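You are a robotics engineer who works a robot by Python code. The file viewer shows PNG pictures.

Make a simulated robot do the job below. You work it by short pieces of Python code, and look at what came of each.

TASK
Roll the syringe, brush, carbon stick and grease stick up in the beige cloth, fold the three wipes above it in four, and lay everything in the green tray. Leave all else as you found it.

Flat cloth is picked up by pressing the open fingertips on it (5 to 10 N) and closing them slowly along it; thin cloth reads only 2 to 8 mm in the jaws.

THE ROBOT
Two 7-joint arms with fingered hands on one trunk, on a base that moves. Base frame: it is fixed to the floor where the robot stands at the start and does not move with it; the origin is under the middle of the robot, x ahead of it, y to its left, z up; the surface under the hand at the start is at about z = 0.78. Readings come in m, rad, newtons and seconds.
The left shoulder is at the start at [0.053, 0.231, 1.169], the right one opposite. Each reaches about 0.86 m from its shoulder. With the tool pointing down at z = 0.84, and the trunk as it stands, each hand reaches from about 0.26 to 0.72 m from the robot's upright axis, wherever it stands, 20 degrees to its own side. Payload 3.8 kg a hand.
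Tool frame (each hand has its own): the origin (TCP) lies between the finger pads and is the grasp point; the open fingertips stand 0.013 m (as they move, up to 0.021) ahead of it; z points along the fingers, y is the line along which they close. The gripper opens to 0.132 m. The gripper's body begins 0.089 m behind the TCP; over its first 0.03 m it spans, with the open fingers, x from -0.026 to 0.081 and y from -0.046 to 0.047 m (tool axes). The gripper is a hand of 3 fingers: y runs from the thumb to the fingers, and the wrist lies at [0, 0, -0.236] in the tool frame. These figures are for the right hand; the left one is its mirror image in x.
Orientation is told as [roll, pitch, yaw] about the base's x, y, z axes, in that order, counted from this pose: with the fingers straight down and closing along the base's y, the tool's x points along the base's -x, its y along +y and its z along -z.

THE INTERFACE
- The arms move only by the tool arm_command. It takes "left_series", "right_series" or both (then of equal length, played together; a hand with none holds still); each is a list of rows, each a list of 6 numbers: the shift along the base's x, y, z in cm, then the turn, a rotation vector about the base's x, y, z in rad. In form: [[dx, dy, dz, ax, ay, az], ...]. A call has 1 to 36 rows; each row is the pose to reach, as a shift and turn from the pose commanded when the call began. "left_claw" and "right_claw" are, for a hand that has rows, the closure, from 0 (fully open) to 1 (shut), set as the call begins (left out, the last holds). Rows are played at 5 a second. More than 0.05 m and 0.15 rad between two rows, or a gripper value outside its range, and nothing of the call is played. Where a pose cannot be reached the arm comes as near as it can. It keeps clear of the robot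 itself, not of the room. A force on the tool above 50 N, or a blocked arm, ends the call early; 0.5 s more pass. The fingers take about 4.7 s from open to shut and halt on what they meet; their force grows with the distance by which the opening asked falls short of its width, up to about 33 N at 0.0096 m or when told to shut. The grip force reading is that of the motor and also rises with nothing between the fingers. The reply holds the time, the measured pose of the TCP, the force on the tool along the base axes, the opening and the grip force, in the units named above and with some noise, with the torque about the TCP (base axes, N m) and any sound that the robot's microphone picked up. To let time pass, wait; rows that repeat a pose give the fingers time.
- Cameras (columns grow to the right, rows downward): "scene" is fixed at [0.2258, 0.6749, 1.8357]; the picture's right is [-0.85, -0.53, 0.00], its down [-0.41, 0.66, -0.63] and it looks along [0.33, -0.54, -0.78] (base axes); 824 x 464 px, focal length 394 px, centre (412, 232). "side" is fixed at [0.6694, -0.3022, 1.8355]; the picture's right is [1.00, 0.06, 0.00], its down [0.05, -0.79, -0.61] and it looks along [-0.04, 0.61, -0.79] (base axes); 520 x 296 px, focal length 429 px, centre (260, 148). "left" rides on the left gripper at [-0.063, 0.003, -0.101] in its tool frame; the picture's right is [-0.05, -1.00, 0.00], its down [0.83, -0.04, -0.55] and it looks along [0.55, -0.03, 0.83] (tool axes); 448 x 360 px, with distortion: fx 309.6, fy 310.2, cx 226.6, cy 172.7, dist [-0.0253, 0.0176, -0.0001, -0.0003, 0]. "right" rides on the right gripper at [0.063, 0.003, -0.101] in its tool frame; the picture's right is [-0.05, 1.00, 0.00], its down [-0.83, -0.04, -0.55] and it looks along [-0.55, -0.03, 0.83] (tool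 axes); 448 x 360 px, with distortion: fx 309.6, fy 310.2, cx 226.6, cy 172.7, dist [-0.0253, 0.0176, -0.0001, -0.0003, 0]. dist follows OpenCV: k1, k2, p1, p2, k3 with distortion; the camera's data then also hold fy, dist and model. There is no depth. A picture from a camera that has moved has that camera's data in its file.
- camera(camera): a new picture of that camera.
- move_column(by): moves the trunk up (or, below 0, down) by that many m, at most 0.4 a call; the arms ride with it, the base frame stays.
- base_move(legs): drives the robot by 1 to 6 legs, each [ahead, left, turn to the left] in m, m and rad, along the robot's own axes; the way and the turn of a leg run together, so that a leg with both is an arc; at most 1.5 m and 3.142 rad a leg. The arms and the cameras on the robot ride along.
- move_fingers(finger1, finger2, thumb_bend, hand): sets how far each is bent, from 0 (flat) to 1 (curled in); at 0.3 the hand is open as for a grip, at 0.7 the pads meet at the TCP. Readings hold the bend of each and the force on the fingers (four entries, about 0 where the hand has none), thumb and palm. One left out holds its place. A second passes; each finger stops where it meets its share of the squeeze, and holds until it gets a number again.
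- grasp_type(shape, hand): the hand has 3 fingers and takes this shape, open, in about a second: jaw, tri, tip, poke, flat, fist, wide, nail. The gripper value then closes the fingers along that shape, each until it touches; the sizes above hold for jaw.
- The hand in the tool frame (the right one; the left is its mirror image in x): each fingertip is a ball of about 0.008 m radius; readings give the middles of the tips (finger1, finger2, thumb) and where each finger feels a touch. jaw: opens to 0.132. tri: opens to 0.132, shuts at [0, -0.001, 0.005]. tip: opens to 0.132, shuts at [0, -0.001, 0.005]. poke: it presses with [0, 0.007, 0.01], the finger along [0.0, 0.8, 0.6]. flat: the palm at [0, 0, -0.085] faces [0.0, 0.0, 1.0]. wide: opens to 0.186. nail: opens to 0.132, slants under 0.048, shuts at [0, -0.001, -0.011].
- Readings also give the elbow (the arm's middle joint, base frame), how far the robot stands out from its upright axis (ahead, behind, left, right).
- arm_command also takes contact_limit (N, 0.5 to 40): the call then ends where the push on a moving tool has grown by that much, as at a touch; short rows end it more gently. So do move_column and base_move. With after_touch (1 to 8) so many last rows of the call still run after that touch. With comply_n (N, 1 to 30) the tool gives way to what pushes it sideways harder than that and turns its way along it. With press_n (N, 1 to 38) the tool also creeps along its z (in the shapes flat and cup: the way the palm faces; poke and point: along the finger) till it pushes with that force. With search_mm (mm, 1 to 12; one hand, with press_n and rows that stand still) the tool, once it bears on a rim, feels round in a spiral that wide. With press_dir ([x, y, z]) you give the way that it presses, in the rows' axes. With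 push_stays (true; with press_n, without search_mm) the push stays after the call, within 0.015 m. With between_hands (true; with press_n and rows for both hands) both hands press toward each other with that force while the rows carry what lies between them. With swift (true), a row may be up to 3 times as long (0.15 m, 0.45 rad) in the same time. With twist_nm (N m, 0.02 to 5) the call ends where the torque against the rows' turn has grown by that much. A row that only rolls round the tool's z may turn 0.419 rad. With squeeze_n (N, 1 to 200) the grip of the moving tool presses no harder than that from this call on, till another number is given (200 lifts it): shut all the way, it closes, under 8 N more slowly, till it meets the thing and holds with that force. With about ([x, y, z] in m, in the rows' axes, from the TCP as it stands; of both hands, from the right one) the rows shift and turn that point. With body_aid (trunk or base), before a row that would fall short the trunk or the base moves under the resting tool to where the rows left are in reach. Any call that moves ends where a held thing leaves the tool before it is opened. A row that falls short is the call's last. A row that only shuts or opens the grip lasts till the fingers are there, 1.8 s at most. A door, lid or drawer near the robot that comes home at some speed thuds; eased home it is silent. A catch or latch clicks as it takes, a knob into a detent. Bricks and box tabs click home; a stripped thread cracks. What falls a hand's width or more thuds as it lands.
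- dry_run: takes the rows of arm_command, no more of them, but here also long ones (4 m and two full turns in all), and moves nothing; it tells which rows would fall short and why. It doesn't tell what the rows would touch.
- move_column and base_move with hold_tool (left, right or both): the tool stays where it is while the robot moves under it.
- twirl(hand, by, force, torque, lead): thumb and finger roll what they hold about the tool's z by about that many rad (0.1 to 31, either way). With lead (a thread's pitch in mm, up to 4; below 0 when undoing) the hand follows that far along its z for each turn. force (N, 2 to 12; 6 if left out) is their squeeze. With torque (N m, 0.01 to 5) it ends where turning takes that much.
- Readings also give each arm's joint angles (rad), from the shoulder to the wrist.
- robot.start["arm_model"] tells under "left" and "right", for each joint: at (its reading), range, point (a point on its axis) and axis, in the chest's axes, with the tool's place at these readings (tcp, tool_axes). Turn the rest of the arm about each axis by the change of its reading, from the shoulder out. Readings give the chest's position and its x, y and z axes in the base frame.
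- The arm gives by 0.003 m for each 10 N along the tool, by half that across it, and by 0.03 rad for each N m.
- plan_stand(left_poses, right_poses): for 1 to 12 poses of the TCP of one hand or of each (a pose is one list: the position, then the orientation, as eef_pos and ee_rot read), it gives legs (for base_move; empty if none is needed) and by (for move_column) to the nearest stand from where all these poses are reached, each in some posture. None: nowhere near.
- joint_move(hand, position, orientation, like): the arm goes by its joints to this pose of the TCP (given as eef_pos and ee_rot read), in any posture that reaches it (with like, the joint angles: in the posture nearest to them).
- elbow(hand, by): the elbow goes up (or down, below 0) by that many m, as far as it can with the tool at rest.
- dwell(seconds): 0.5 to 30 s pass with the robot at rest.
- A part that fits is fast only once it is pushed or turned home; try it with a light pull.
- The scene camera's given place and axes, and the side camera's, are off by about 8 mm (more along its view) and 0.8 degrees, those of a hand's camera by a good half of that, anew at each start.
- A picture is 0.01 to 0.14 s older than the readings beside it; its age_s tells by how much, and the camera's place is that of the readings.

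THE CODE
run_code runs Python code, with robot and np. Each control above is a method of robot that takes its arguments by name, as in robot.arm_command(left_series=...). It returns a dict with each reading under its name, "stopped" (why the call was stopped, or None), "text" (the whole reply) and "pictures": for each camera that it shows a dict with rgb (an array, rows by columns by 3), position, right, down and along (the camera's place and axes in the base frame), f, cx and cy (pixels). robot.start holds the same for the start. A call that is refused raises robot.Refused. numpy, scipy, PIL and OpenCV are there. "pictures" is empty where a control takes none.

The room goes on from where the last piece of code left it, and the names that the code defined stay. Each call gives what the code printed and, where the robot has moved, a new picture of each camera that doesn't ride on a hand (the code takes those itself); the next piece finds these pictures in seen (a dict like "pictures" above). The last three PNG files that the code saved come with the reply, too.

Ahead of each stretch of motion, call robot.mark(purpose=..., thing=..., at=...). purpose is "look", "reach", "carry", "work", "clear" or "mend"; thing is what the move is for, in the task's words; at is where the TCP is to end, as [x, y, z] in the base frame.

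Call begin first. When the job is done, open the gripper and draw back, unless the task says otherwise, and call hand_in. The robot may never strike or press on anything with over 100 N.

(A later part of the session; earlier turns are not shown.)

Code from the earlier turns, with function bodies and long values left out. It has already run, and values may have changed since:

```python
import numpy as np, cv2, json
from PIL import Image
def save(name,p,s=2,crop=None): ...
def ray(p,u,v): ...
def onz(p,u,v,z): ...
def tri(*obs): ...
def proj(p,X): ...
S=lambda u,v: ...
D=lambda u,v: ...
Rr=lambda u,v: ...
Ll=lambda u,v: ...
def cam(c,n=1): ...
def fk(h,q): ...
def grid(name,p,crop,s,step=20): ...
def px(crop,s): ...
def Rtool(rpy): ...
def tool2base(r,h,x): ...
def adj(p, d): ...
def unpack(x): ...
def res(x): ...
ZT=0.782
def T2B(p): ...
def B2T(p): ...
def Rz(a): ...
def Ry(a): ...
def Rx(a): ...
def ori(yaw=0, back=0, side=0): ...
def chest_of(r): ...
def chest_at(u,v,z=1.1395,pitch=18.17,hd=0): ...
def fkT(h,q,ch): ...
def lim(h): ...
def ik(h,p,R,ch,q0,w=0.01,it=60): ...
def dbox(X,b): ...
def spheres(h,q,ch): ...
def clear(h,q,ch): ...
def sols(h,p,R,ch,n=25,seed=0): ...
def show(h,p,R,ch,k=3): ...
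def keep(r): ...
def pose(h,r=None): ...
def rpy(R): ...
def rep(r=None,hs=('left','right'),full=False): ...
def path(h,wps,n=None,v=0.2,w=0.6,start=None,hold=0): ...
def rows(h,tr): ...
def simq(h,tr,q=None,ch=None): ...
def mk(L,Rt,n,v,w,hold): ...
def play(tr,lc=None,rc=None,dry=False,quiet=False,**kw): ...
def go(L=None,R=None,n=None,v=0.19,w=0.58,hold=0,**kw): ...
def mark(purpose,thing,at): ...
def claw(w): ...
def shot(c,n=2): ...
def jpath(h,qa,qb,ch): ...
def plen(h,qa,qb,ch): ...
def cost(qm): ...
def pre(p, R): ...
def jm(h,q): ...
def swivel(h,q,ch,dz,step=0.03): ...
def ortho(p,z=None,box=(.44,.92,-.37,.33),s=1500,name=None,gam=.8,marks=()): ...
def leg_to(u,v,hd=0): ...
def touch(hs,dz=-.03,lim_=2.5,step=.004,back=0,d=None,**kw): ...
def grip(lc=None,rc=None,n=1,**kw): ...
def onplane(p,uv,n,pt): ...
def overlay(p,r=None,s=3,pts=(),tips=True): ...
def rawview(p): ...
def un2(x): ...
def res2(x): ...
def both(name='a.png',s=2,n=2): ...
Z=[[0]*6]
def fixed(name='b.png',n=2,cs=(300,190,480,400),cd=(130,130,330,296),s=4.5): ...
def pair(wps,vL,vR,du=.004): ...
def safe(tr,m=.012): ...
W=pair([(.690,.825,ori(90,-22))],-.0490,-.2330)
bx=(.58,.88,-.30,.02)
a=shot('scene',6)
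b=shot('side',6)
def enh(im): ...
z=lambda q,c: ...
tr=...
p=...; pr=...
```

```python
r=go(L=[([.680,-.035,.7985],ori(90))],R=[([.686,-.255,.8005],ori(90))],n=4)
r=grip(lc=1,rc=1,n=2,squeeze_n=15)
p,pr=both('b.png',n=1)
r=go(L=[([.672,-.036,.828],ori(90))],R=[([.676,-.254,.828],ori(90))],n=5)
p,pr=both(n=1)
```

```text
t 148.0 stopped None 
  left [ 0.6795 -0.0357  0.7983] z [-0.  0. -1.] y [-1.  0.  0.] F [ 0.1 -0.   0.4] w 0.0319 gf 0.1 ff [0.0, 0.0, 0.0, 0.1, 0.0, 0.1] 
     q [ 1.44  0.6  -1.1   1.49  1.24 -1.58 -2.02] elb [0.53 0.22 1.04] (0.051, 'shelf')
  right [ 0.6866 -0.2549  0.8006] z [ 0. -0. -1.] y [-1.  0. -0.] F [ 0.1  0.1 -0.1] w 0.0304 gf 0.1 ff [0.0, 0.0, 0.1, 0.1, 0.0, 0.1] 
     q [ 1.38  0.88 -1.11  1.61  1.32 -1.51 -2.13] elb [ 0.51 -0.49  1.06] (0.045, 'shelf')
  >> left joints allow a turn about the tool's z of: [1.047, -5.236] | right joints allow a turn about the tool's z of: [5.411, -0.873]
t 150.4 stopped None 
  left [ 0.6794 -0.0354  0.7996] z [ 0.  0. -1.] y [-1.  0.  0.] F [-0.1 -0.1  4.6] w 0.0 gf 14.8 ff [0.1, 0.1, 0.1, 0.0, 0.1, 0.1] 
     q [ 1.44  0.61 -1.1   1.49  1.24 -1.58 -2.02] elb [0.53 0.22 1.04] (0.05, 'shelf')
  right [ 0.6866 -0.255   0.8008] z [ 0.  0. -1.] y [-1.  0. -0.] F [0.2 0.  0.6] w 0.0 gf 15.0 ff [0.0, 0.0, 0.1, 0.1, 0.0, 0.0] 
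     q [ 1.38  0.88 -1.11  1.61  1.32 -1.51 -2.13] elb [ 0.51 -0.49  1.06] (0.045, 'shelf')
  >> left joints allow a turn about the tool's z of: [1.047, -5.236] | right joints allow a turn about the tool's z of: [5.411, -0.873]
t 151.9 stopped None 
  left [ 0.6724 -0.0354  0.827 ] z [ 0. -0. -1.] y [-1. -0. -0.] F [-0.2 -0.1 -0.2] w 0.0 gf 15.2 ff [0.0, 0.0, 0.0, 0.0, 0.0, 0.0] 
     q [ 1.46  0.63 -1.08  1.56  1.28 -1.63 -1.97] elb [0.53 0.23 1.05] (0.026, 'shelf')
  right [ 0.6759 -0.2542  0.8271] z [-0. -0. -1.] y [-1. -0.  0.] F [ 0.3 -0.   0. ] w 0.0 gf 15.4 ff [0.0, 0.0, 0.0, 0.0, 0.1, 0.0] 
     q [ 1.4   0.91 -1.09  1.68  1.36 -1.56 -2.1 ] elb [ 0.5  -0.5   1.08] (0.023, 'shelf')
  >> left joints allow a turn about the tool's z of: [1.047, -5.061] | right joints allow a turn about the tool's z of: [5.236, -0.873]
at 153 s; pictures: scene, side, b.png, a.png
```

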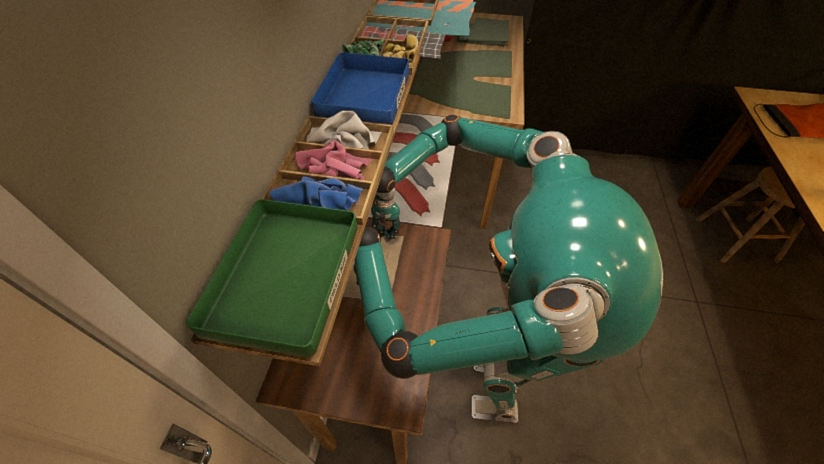

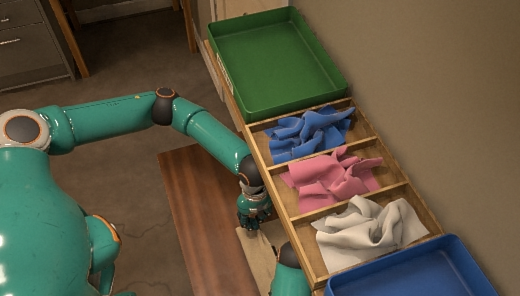

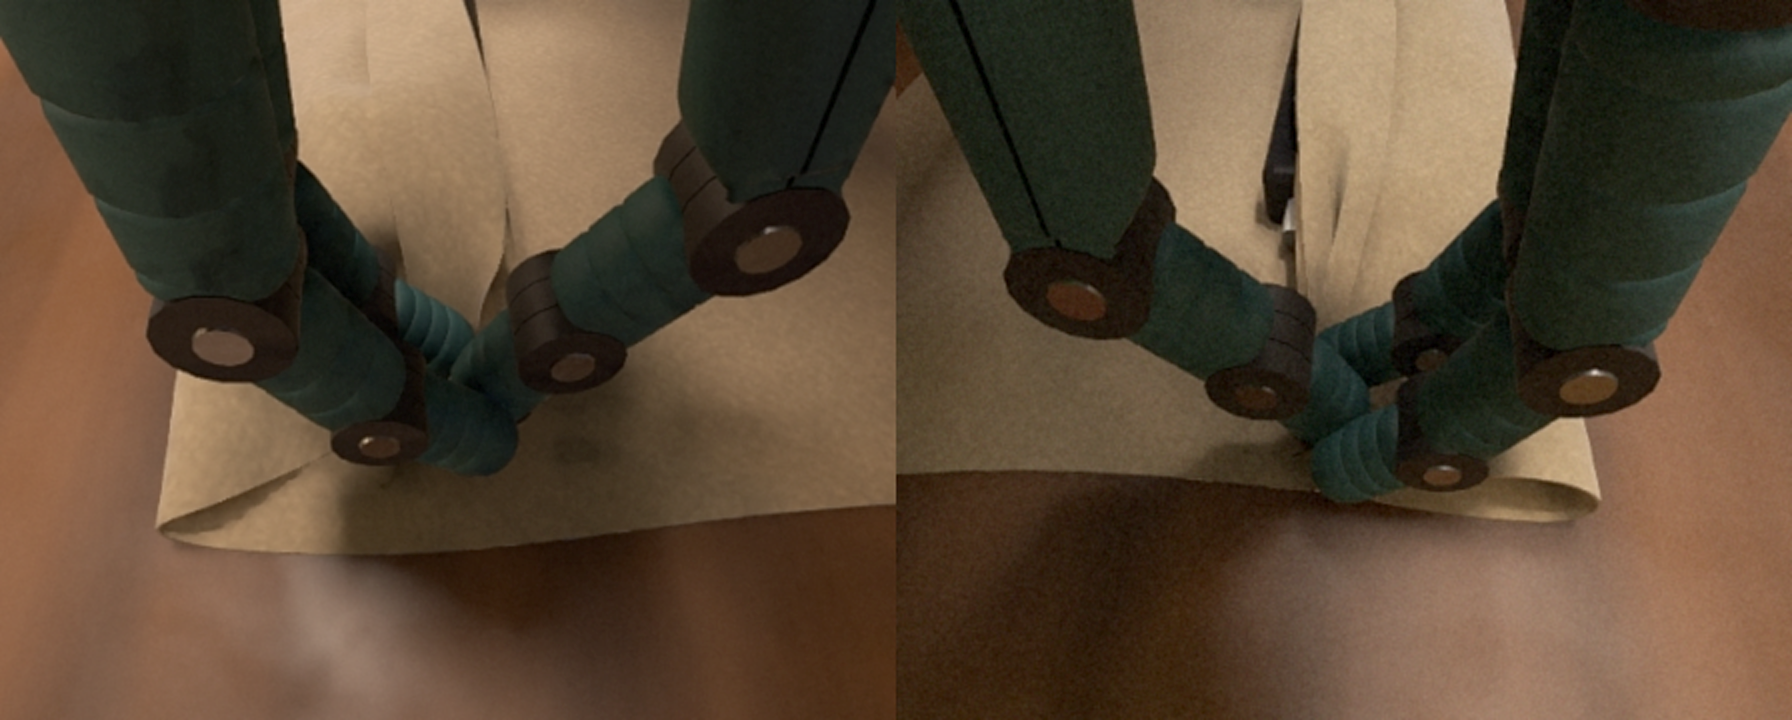

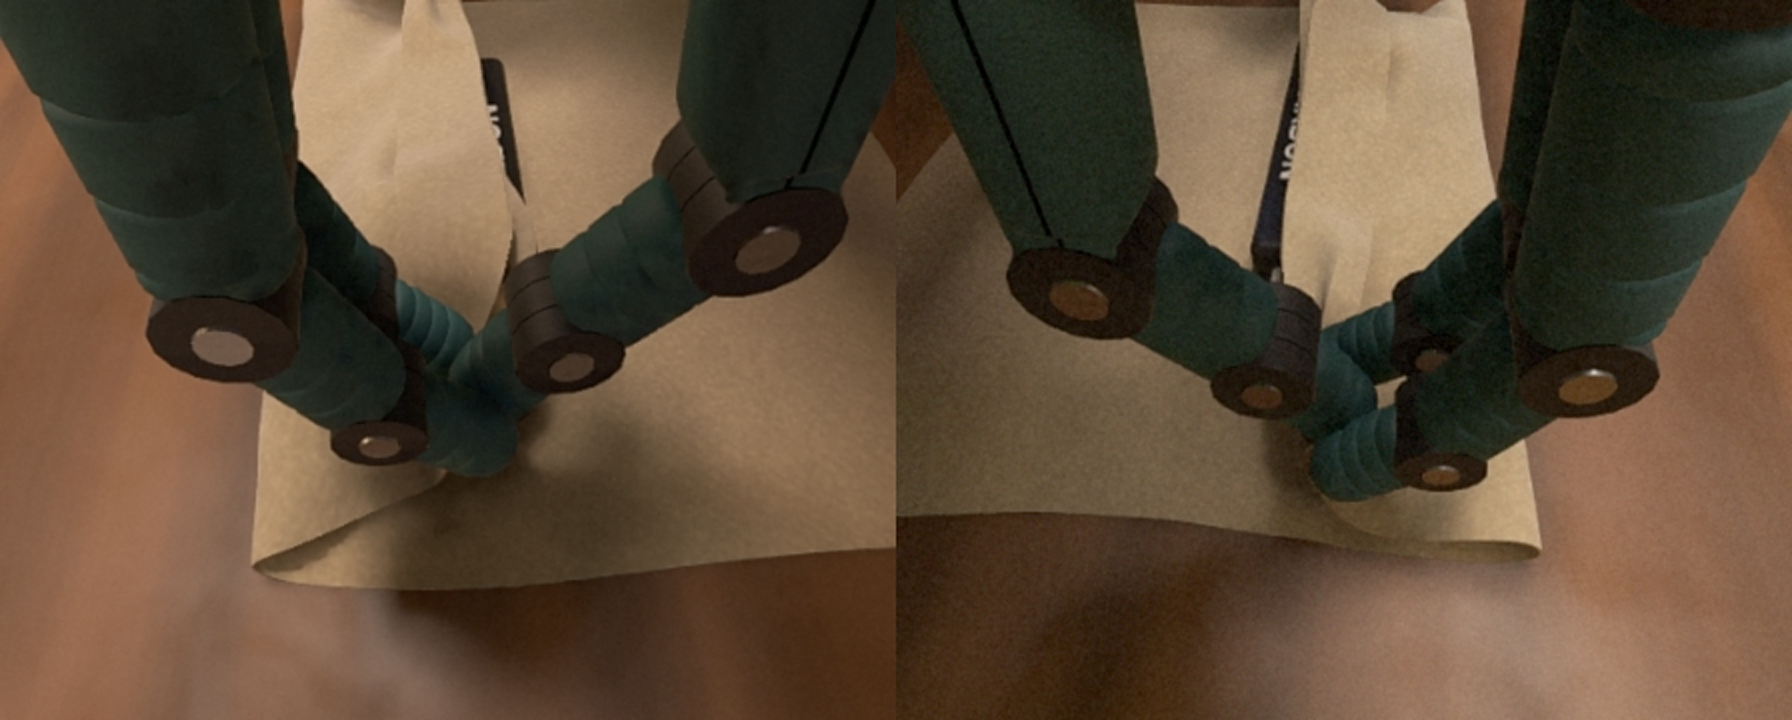

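```python
W=pair([(.635,.842,ori(90)),(.585,.845,ori(90)),(.545,.825,ori(90)),(.528,.806,ori(90))],-.036,-.253,du=0)
tr=mk(W['L'],W['R'],None,.08,.3,0)
if safe(tr,.008):
    r=play(tr)
    p,pr=both(n=1);fixed(n=1);
```

```text
sim left 14 (array([ 1.31,  0.7 , -1.13,  2.09,  1.19, -1.69, -1.56]), array([0.5 , 0.26, 1.02]), (0.016, 'shelf'), np.float64(0.0002))
  sim right 14 (array([ 1.23,  1.04, -1.12,  2.24,  1.24, -1.55, -1.69]), array([ 0.46, -0.54,  1.06]), (0.016, 'shelf'), np.float64(0.0002))
t 160.6 stopped None 
  left [ 0.5279 -0.0362  0.8054] z [-0.   -0.01 -1.  ] y [-1. -0.  0.] F [ 0.1 -0.4  0.5] w 0.0 gf 14.9 ff [0.1, 0.0, 0.1, 0.1, 0.0, 0.1] 
     q [ 1.31  0.7  -1.13  2.09  1.19 -1.68 -1.56] elb [0.5  0.26 1.02] (0.085, 'table')
  right [ 0.528  -0.2528  0.8063] z [-0.  0. -1.] y [-1.  0.  0.] F [ 0.3 -0.   0.1] w 0.0 gf 15.1 ff [0.1, 0.0, 0.0, 0.0, 0.1, 0.0] 
     q [ 1.25  1.05 -1.13  2.25  1.25 -1.54 -1.69] elb [ 0.47 -0.54  1.06] (0.086, 'table')
  >> left joints allow a turn about the tool's z of: [1.571, -4.712] | right joints allow a turn about the tool's z of: [4.887, -1.396]
at 164 s; pictures: scene, side, a.png, b.png
```

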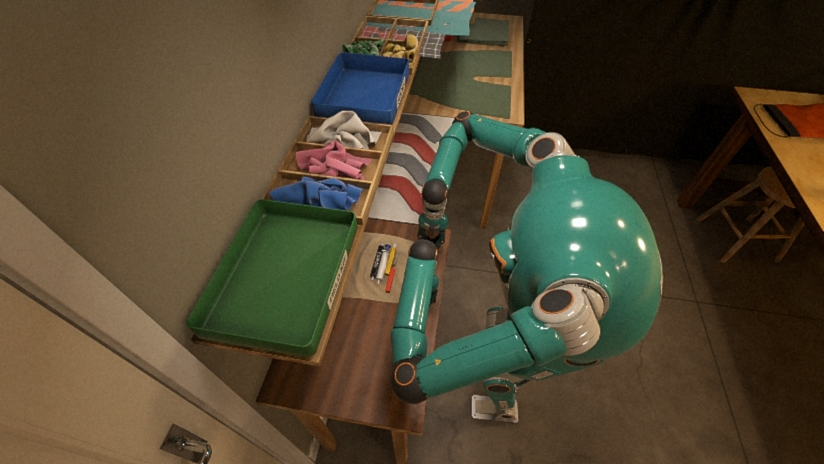

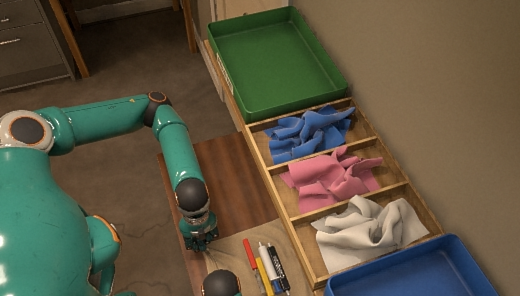

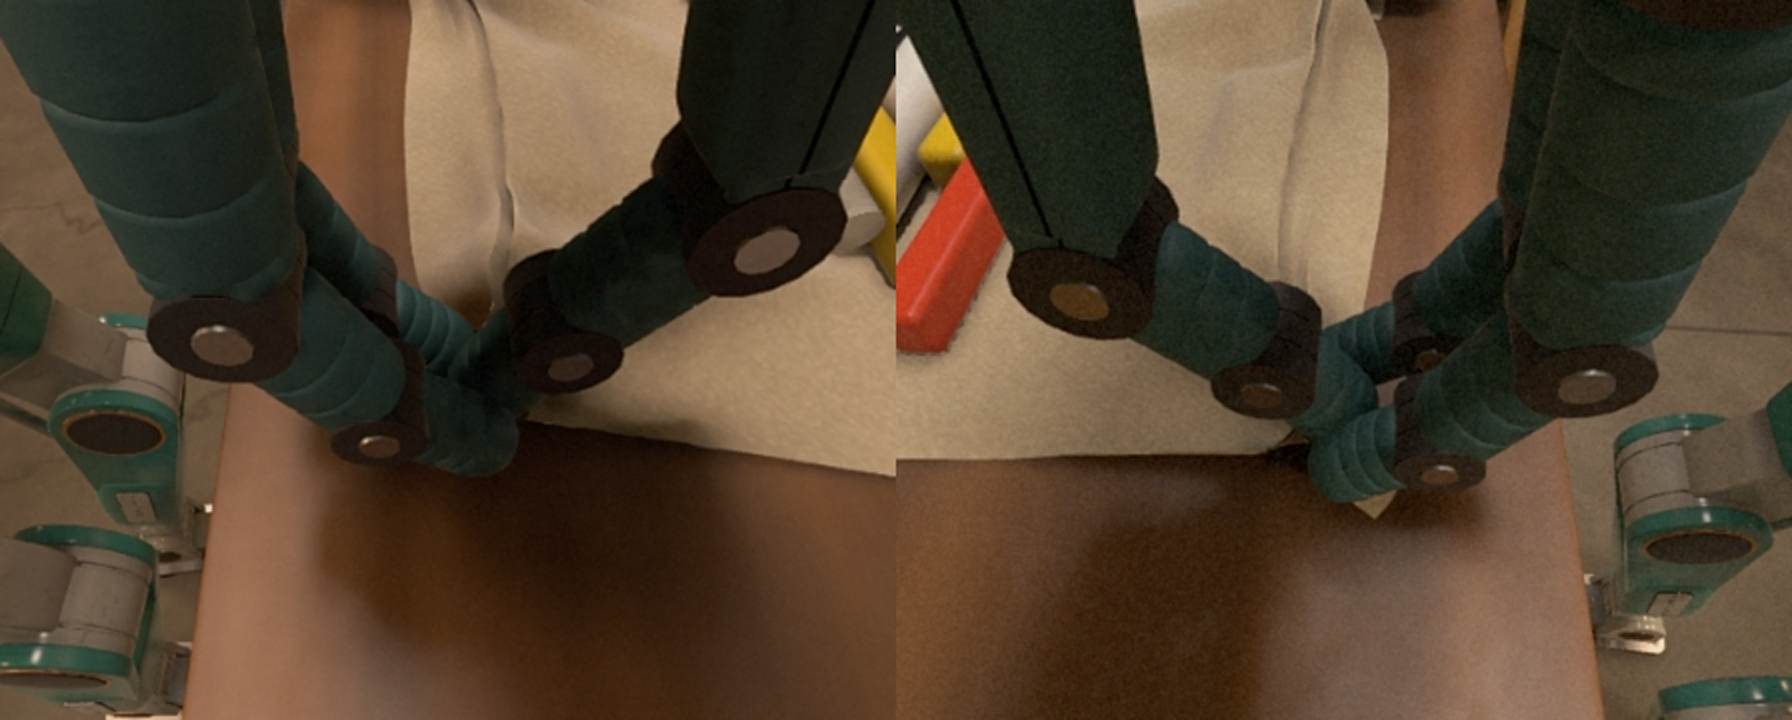

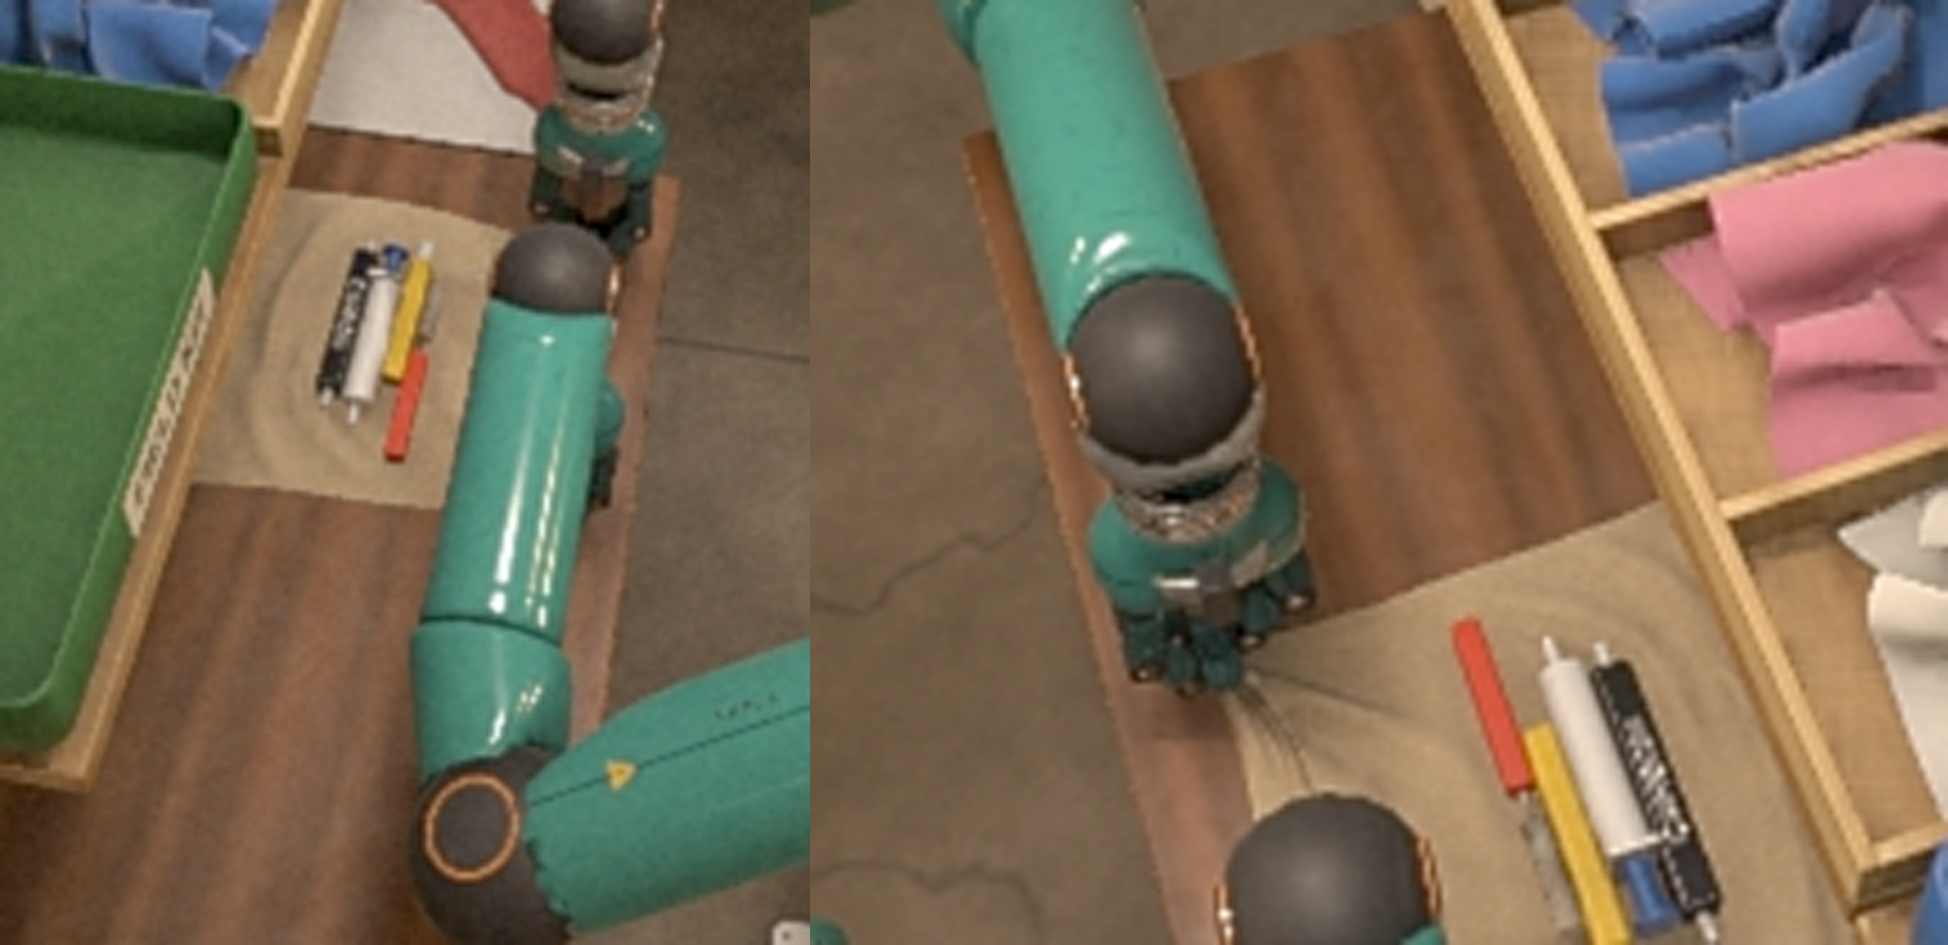

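```python
r=go(L=[([.529,-.034,.799],ori(90))],R=[([.529,-.256,.799],ori(90))],n=2,quiet=True)
r=keep(robot.arm_command(left_series=Z*3,right_series=Z*3,press_n=4));rep(r)
sh=[[*map(float,T2B([-1.5*min(1,(i+1)/6),0,0])),0,0,0] for i in range(7)]
r=keep(robot.arm_command(left_series=sh,right_series=sh,press_n=4,left_claw=claw(.034),right_claw=claw(.034)));rep(r)
p,pr=both('b.png',n=1)
pL,pR=pose('left')[0],pose('right')[0]
r=go(L=[(pL+[0,0,.02],ori(90)),([.56,-.02,.845],ori(90))],R=[(pR+[0,0,.02],ori(90)),([.58,-.31,.85],ori(90,0,-10))],v=.12)
p,pr=both(n=2);fixed('c.png');
```

```text
t 169.6 stopped None 
  left [ 0.5293 -0.0336  0.7981] z [-0.  0. -1.] y [-1.    0.01  0.  ] F [0.3 0.2 3.3] w 0.0 gf 15.1 ff [0.0, 0.0, 0.1, 0.0, 0.1, 0.1] 
     q [ 1.3   0.7  -1.14  2.08  1.18 -1.68 -1.58] elb [0.5  0.26 1.02] (0.078, 'table')
  right [ 0.5294 -0.2555  0.7981] z [ 0.  0. -1.] y [-1.  0. -0.] F [-0.2 -1.1  4.9] w 0.0 gf 15.0 ff [0.0, 0.0, 0.1, 0.1, 0.0, 0.0] 
     q [ 1.23  1.05 -1.14  2.23  1.23 -1.53 -1.7 ] elb [ 0.46 -0.55  1.06] (0.078, 'table')
  >> left joints allow a turn about the tool's z of: [1.571, -4.712] | right joints allow a turn about the tool's z of: [4.887, -1.396]
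t 171.5 stopped None 
  left [ 0.5144 -0.034   0.7951] z [ 0.01  0.   -1.  ] y [-1.  0. -0.] F [0.2 0.6 5.1] w 0.0354 gf 0.1 ff [0.0, 0.1, 0.1, 0.0, 0.1, 0.0] 
     q [ 1.29  0.7  -1.16  2.13  1.15 -1.68 -1.53] elb [0.5  0.26 1.01] (0.075, 'table')
  right [ 0.5136 -0.2557  0.7945] z [ 0.  0. -1.] y [-1.  0.  0.] F [ 0.5 -0.1 -0.4] w 0.0278 gf 0.0 ff [0.0, 0.0, 0.0, 0.1, 0.0, 0.0] 
     q [ 1.22  1.06 -1.15  2.28  1.2  -1.53 -1.66] elb [ 0.46 -0.55  1.05] (0.074, 'table')
  >> left joints allow a turn about the tool's z of: [1.571, -4.712] | right joints allow a turn about the tool's z of: [4.887, -1.396]
t 173.8 stopped None 
  left [ 0.56   -0.02    0.8431] z [ 0.  0. -1.] y [-1.  0.  0.] F [-0.4 -0.3  0.2] w 0.0336 gf 0.0 ff [0.0, 0.0, 0.0, 0.1, 0.1, 0.0] 
     q [ 1.38  0.76 -1.06  2.05  1.3  -1.72 -1.65] elb [0.51 0.27 1.04] (0.07, 'shelf')
  right [ 0.5807 -0.3106  0.8496] z [-0.01  0.18 -0.98] y [-1.   -0.01  0.  ] F [ 0.8  0.  -0.7] w 0.0336 gf 0.0 ff [0.1, 0.0, 0.1, 0.1, 0.0, 0.1] 
     q [ 1.19  1.31 -0.96  2.12  1.51 -1.35 -2.08] elb [ 0.42 -0.6   1.11] (0.049, 'shelf')
  >> left joints allow a turn about the tool's z of: [1.396, -4.712] | right joints allow a turn about the tool's z of: [5.061, -0.873]
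at 174 s; pictures: scene, side, b.png, a.png, c.png
```

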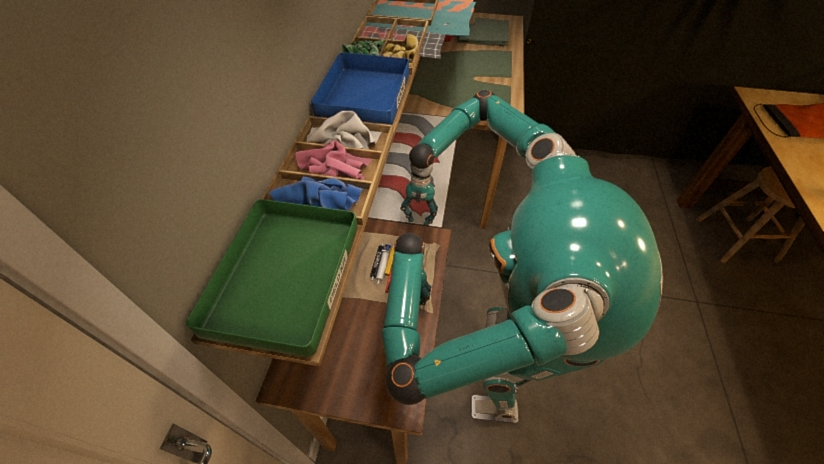

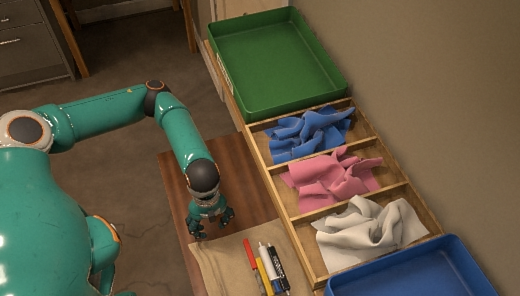

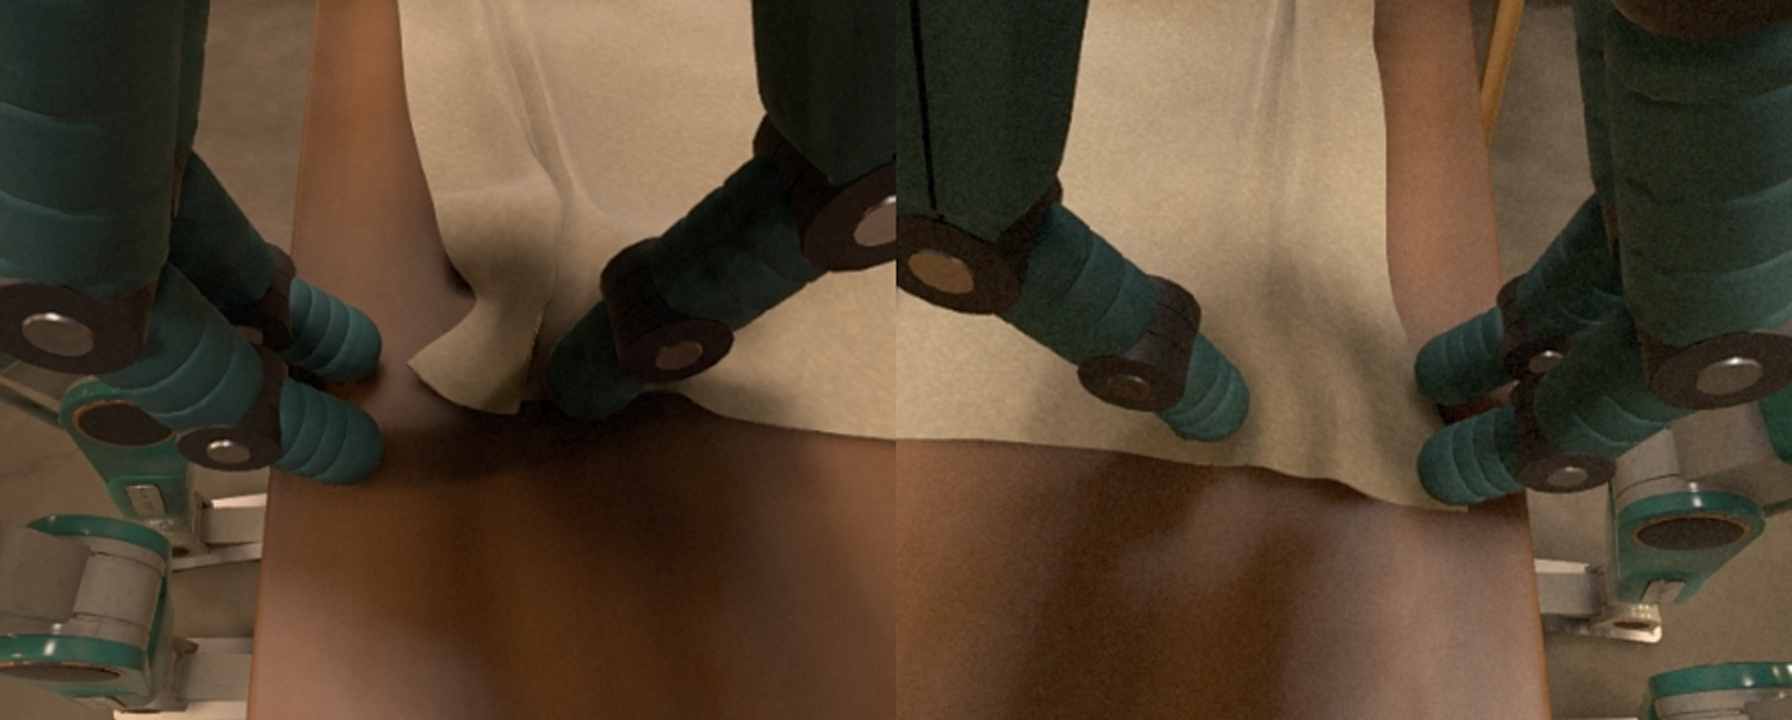

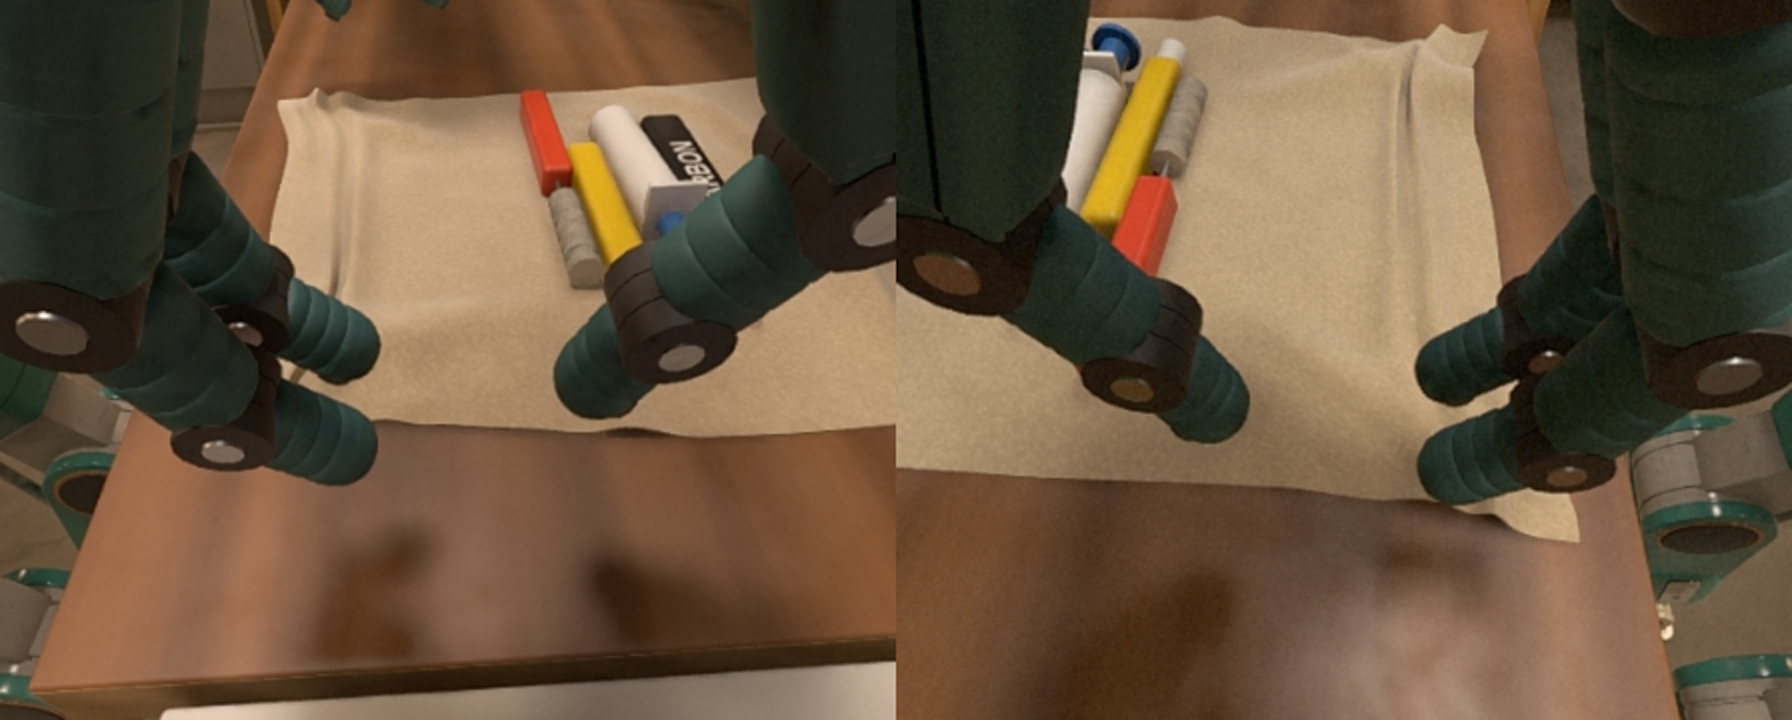

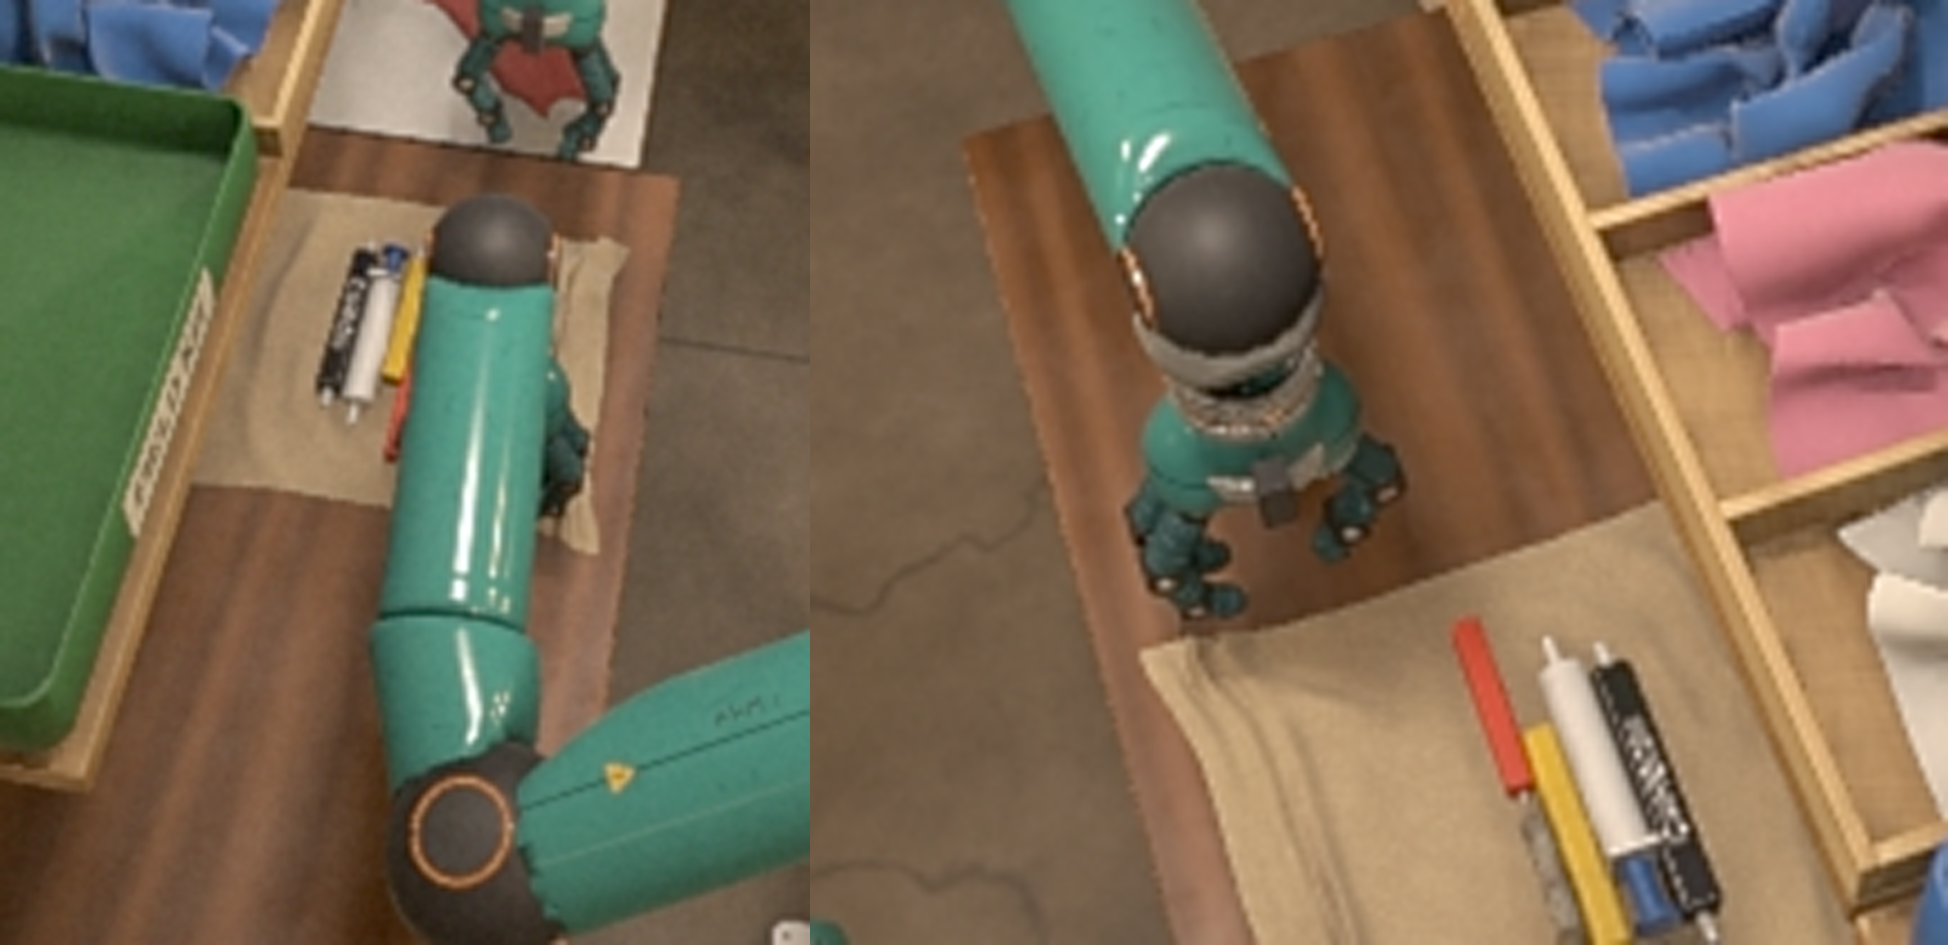

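```python
a=shot('scene',6);b=shot('side',6)
bx=(.58,.74,-.27,-.03)
Image.fromarray(np.vstack([np.hstack([ortho(a,ZT+.012,box=bx,s=3800),ortho(b,ZT+.012,box=bx,s=3800)]),np.hstack([ortho(p,ZT+.012,box=bx,s=3800),ortho(pr,ZT+.012,box=bx,s=3800)])])).save('a.png')
```

```text
at 174 s; pictures: a.png
```

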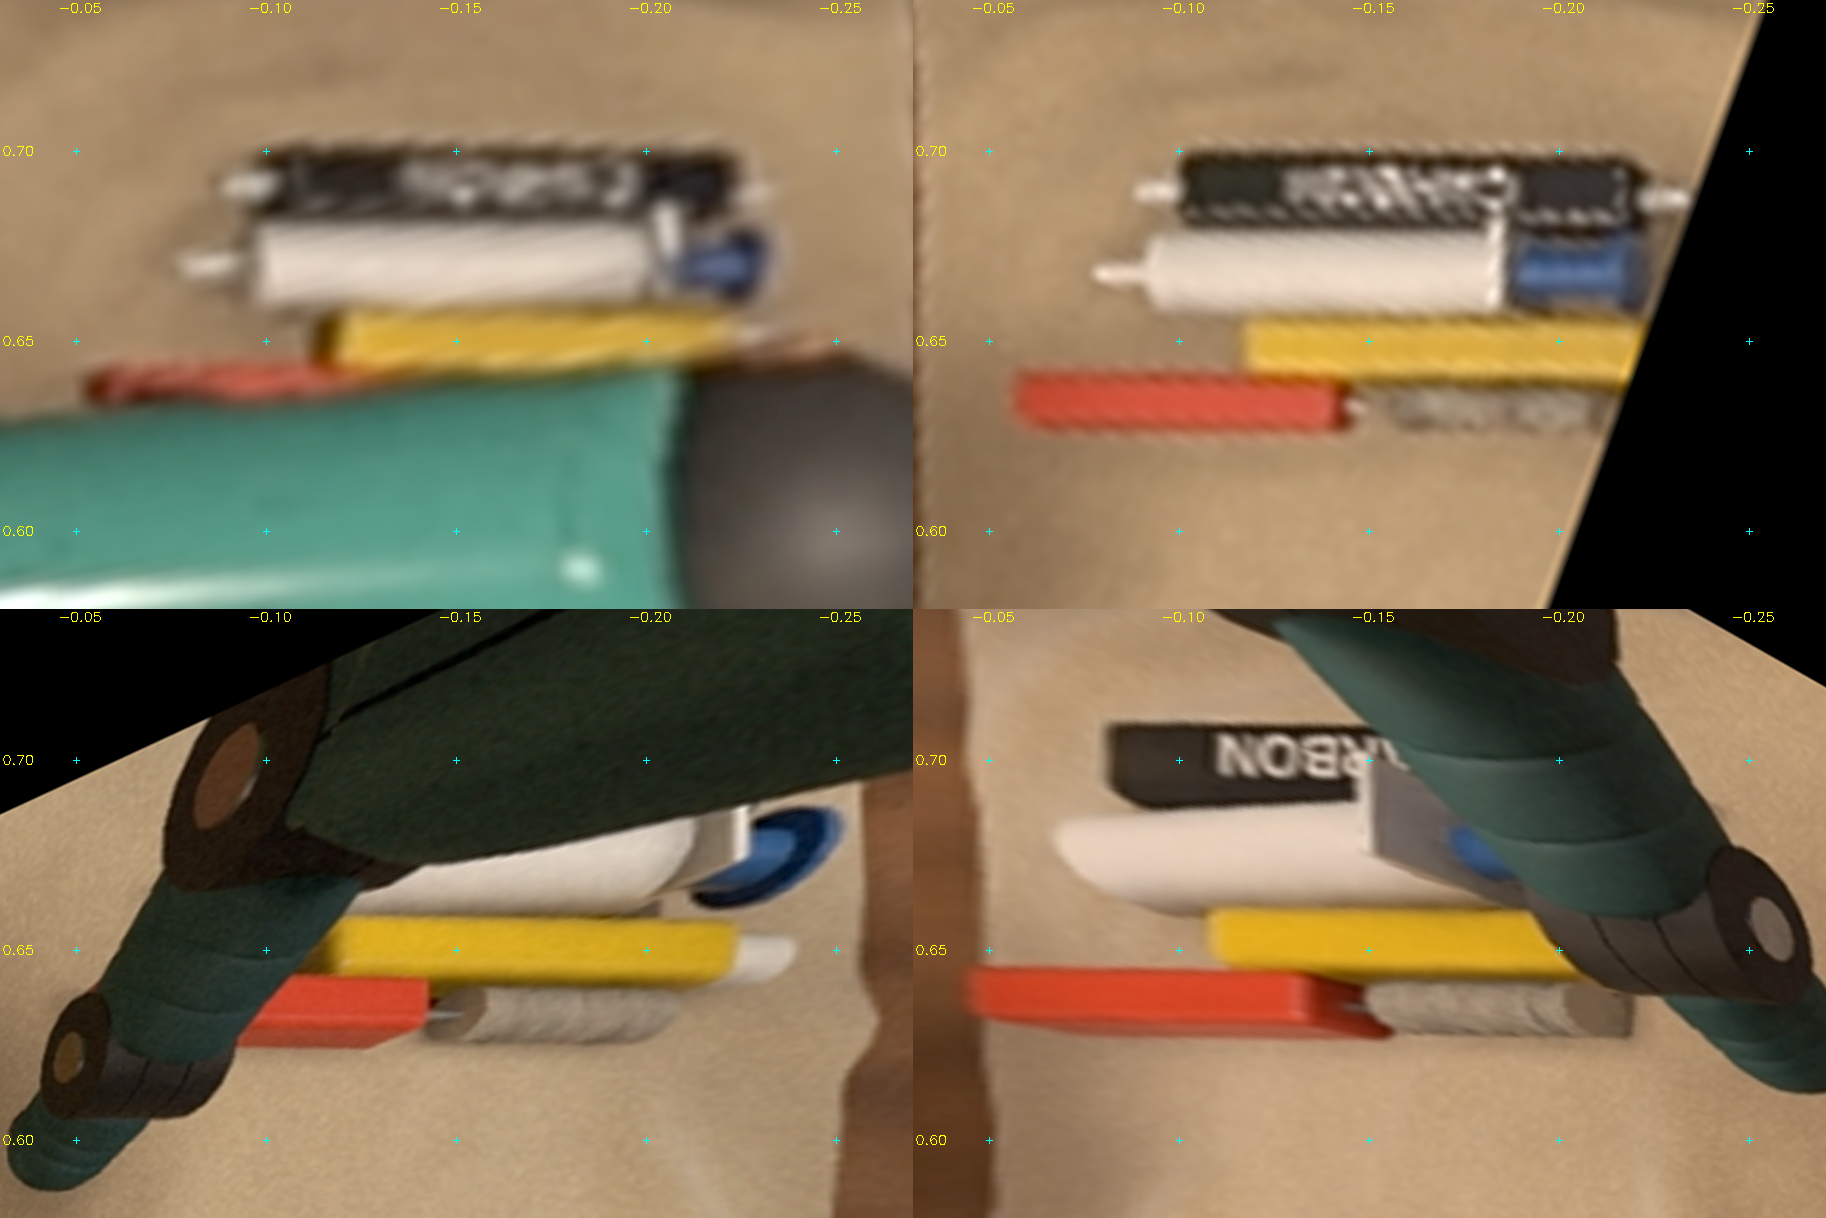

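```python
mark('mend','brush',[.633,-.078,.798])
r=go(L=[([.628,-.072,.83],ori(90)),([.6325,-.078,.815],ori(90))],v=.12,lc=claw(.026))
p=shot('left',2)
Image.fromarray(np.hstack([ortho(p,ZT+.014,box=(.58,.72,-.2,-.03),s=5000,marks=[pose('left')[0]]),cv2.resize(p['rgb'][::-1,::-1],(871,700))[:len(np.arange(.72,.58,-1/5000))]]) if len(np.arange(.72,.58,-1/5000))==700 else ortho(p,ZT+.014,box=(.58,.72,-.2,-.03),s=5000,marks=[pose('left')[0]])).save('a.png')
```

```text
t 175.6 stopped None 
  left [ 0.6318 -0.0779  0.8154] z [-0.01  0.   -1.  ] y [-1.   -0.    0.01] F [-0.1  0.   0. ] w 0.0252 gf 0.1 ff [0.1, 0.1, 0.1, 0.0, 0.1, 0.0] 
     q [ 1.46  0.55 -1.11  1.63  1.25 -1.65 -1.82] elb [0.53 0.2  1.04] (0.042, 'shelf')
  >> left joints allow a turn about the tool's z of: [1.222, -5.061]
at 176 s; pictures: scene, side, a.png
```

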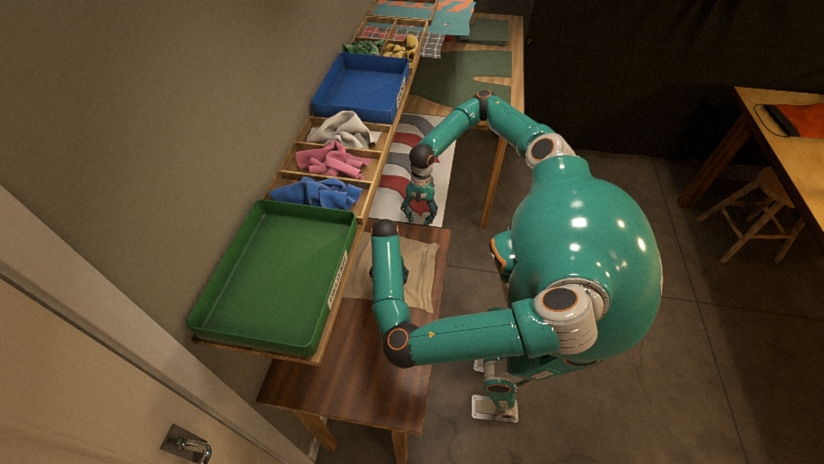

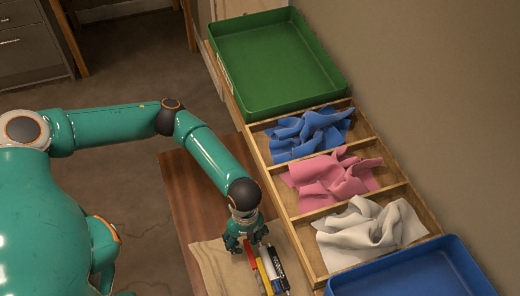

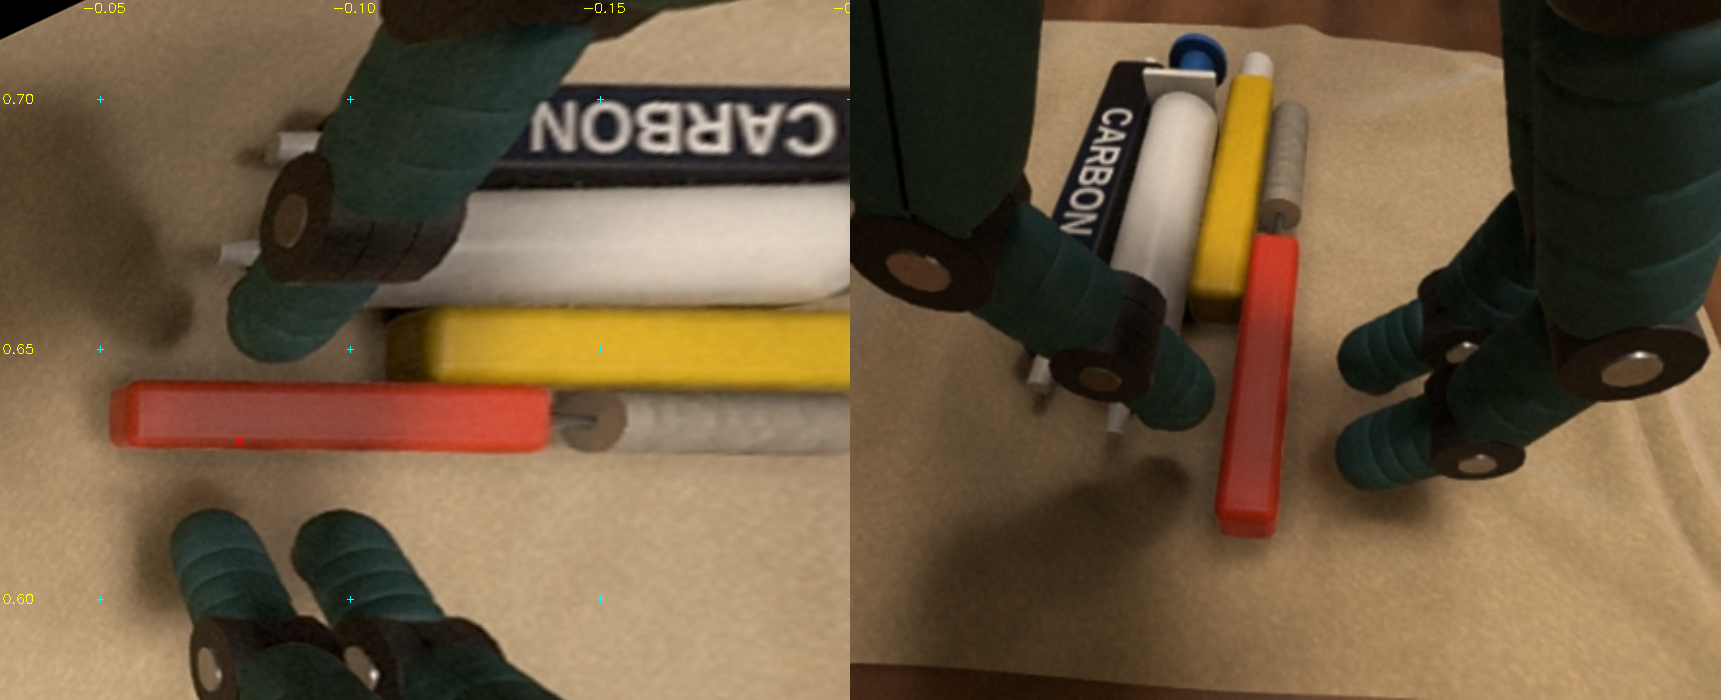

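```python
r=go(L=[([.6352,-.0765,.7995],ori(90))],n=3,quiet=True)
r=grip(lc=1,squeeze_n=12)
if .008<r['left_grip_width']<.02:
    r=go(L=[([.634,-.078,.820],ori(90)),([.648,-.100,.826],ori(90)),([.649,-.102,.8205],ori(90))],v=.07,quiet=True)
    r=touch(['left'],-.008,lim_=1.2,step=.002,back=.001)
    p,pr=both(n=2)
```

```text
t 178.0 stopped None 
  left [ 0.6352 -0.0768  0.7995] z [ 0. -0. -1.] y [-1.   -0.01 -0.  ] F [-0.4 -0.2  0.2] w 0.0096 gf 12.6 ff [5.7, 6.4, 0.0, 0.0, 12.1, 0.1] 
     q [ 1.43  0.55 -1.13  1.62  1.22 -1.61 -1.84] elb [0.53 0.2  1.03] (0.058, 'shelf')
  >> left joints allow a turn about the tool's z of: [1.222, -5.061]
t 181.2 stopped None 
  left [ 0.6494 -0.1016  0.8176] z [ 0.  0. -1.] y [-1.    0.01 -0.  ] F [ 0.1 -0.1 -0.1] w 0.0096 gf 12.3 ff [6.2, 6.1, 0.1, 0.0, 12.2, 0.1] 
     q [ 1.5   0.47 -1.12  1.51  1.24 -1.64 -1.87] elb [0.54 0.17 1.04] (0.037, 'shelf')
  >> left joints allow a turn about the tool's z of: [1.047, -5.061] | a touch in row 4; it went on from row 5
at 181 s; pictures: scene, side, a.png
```

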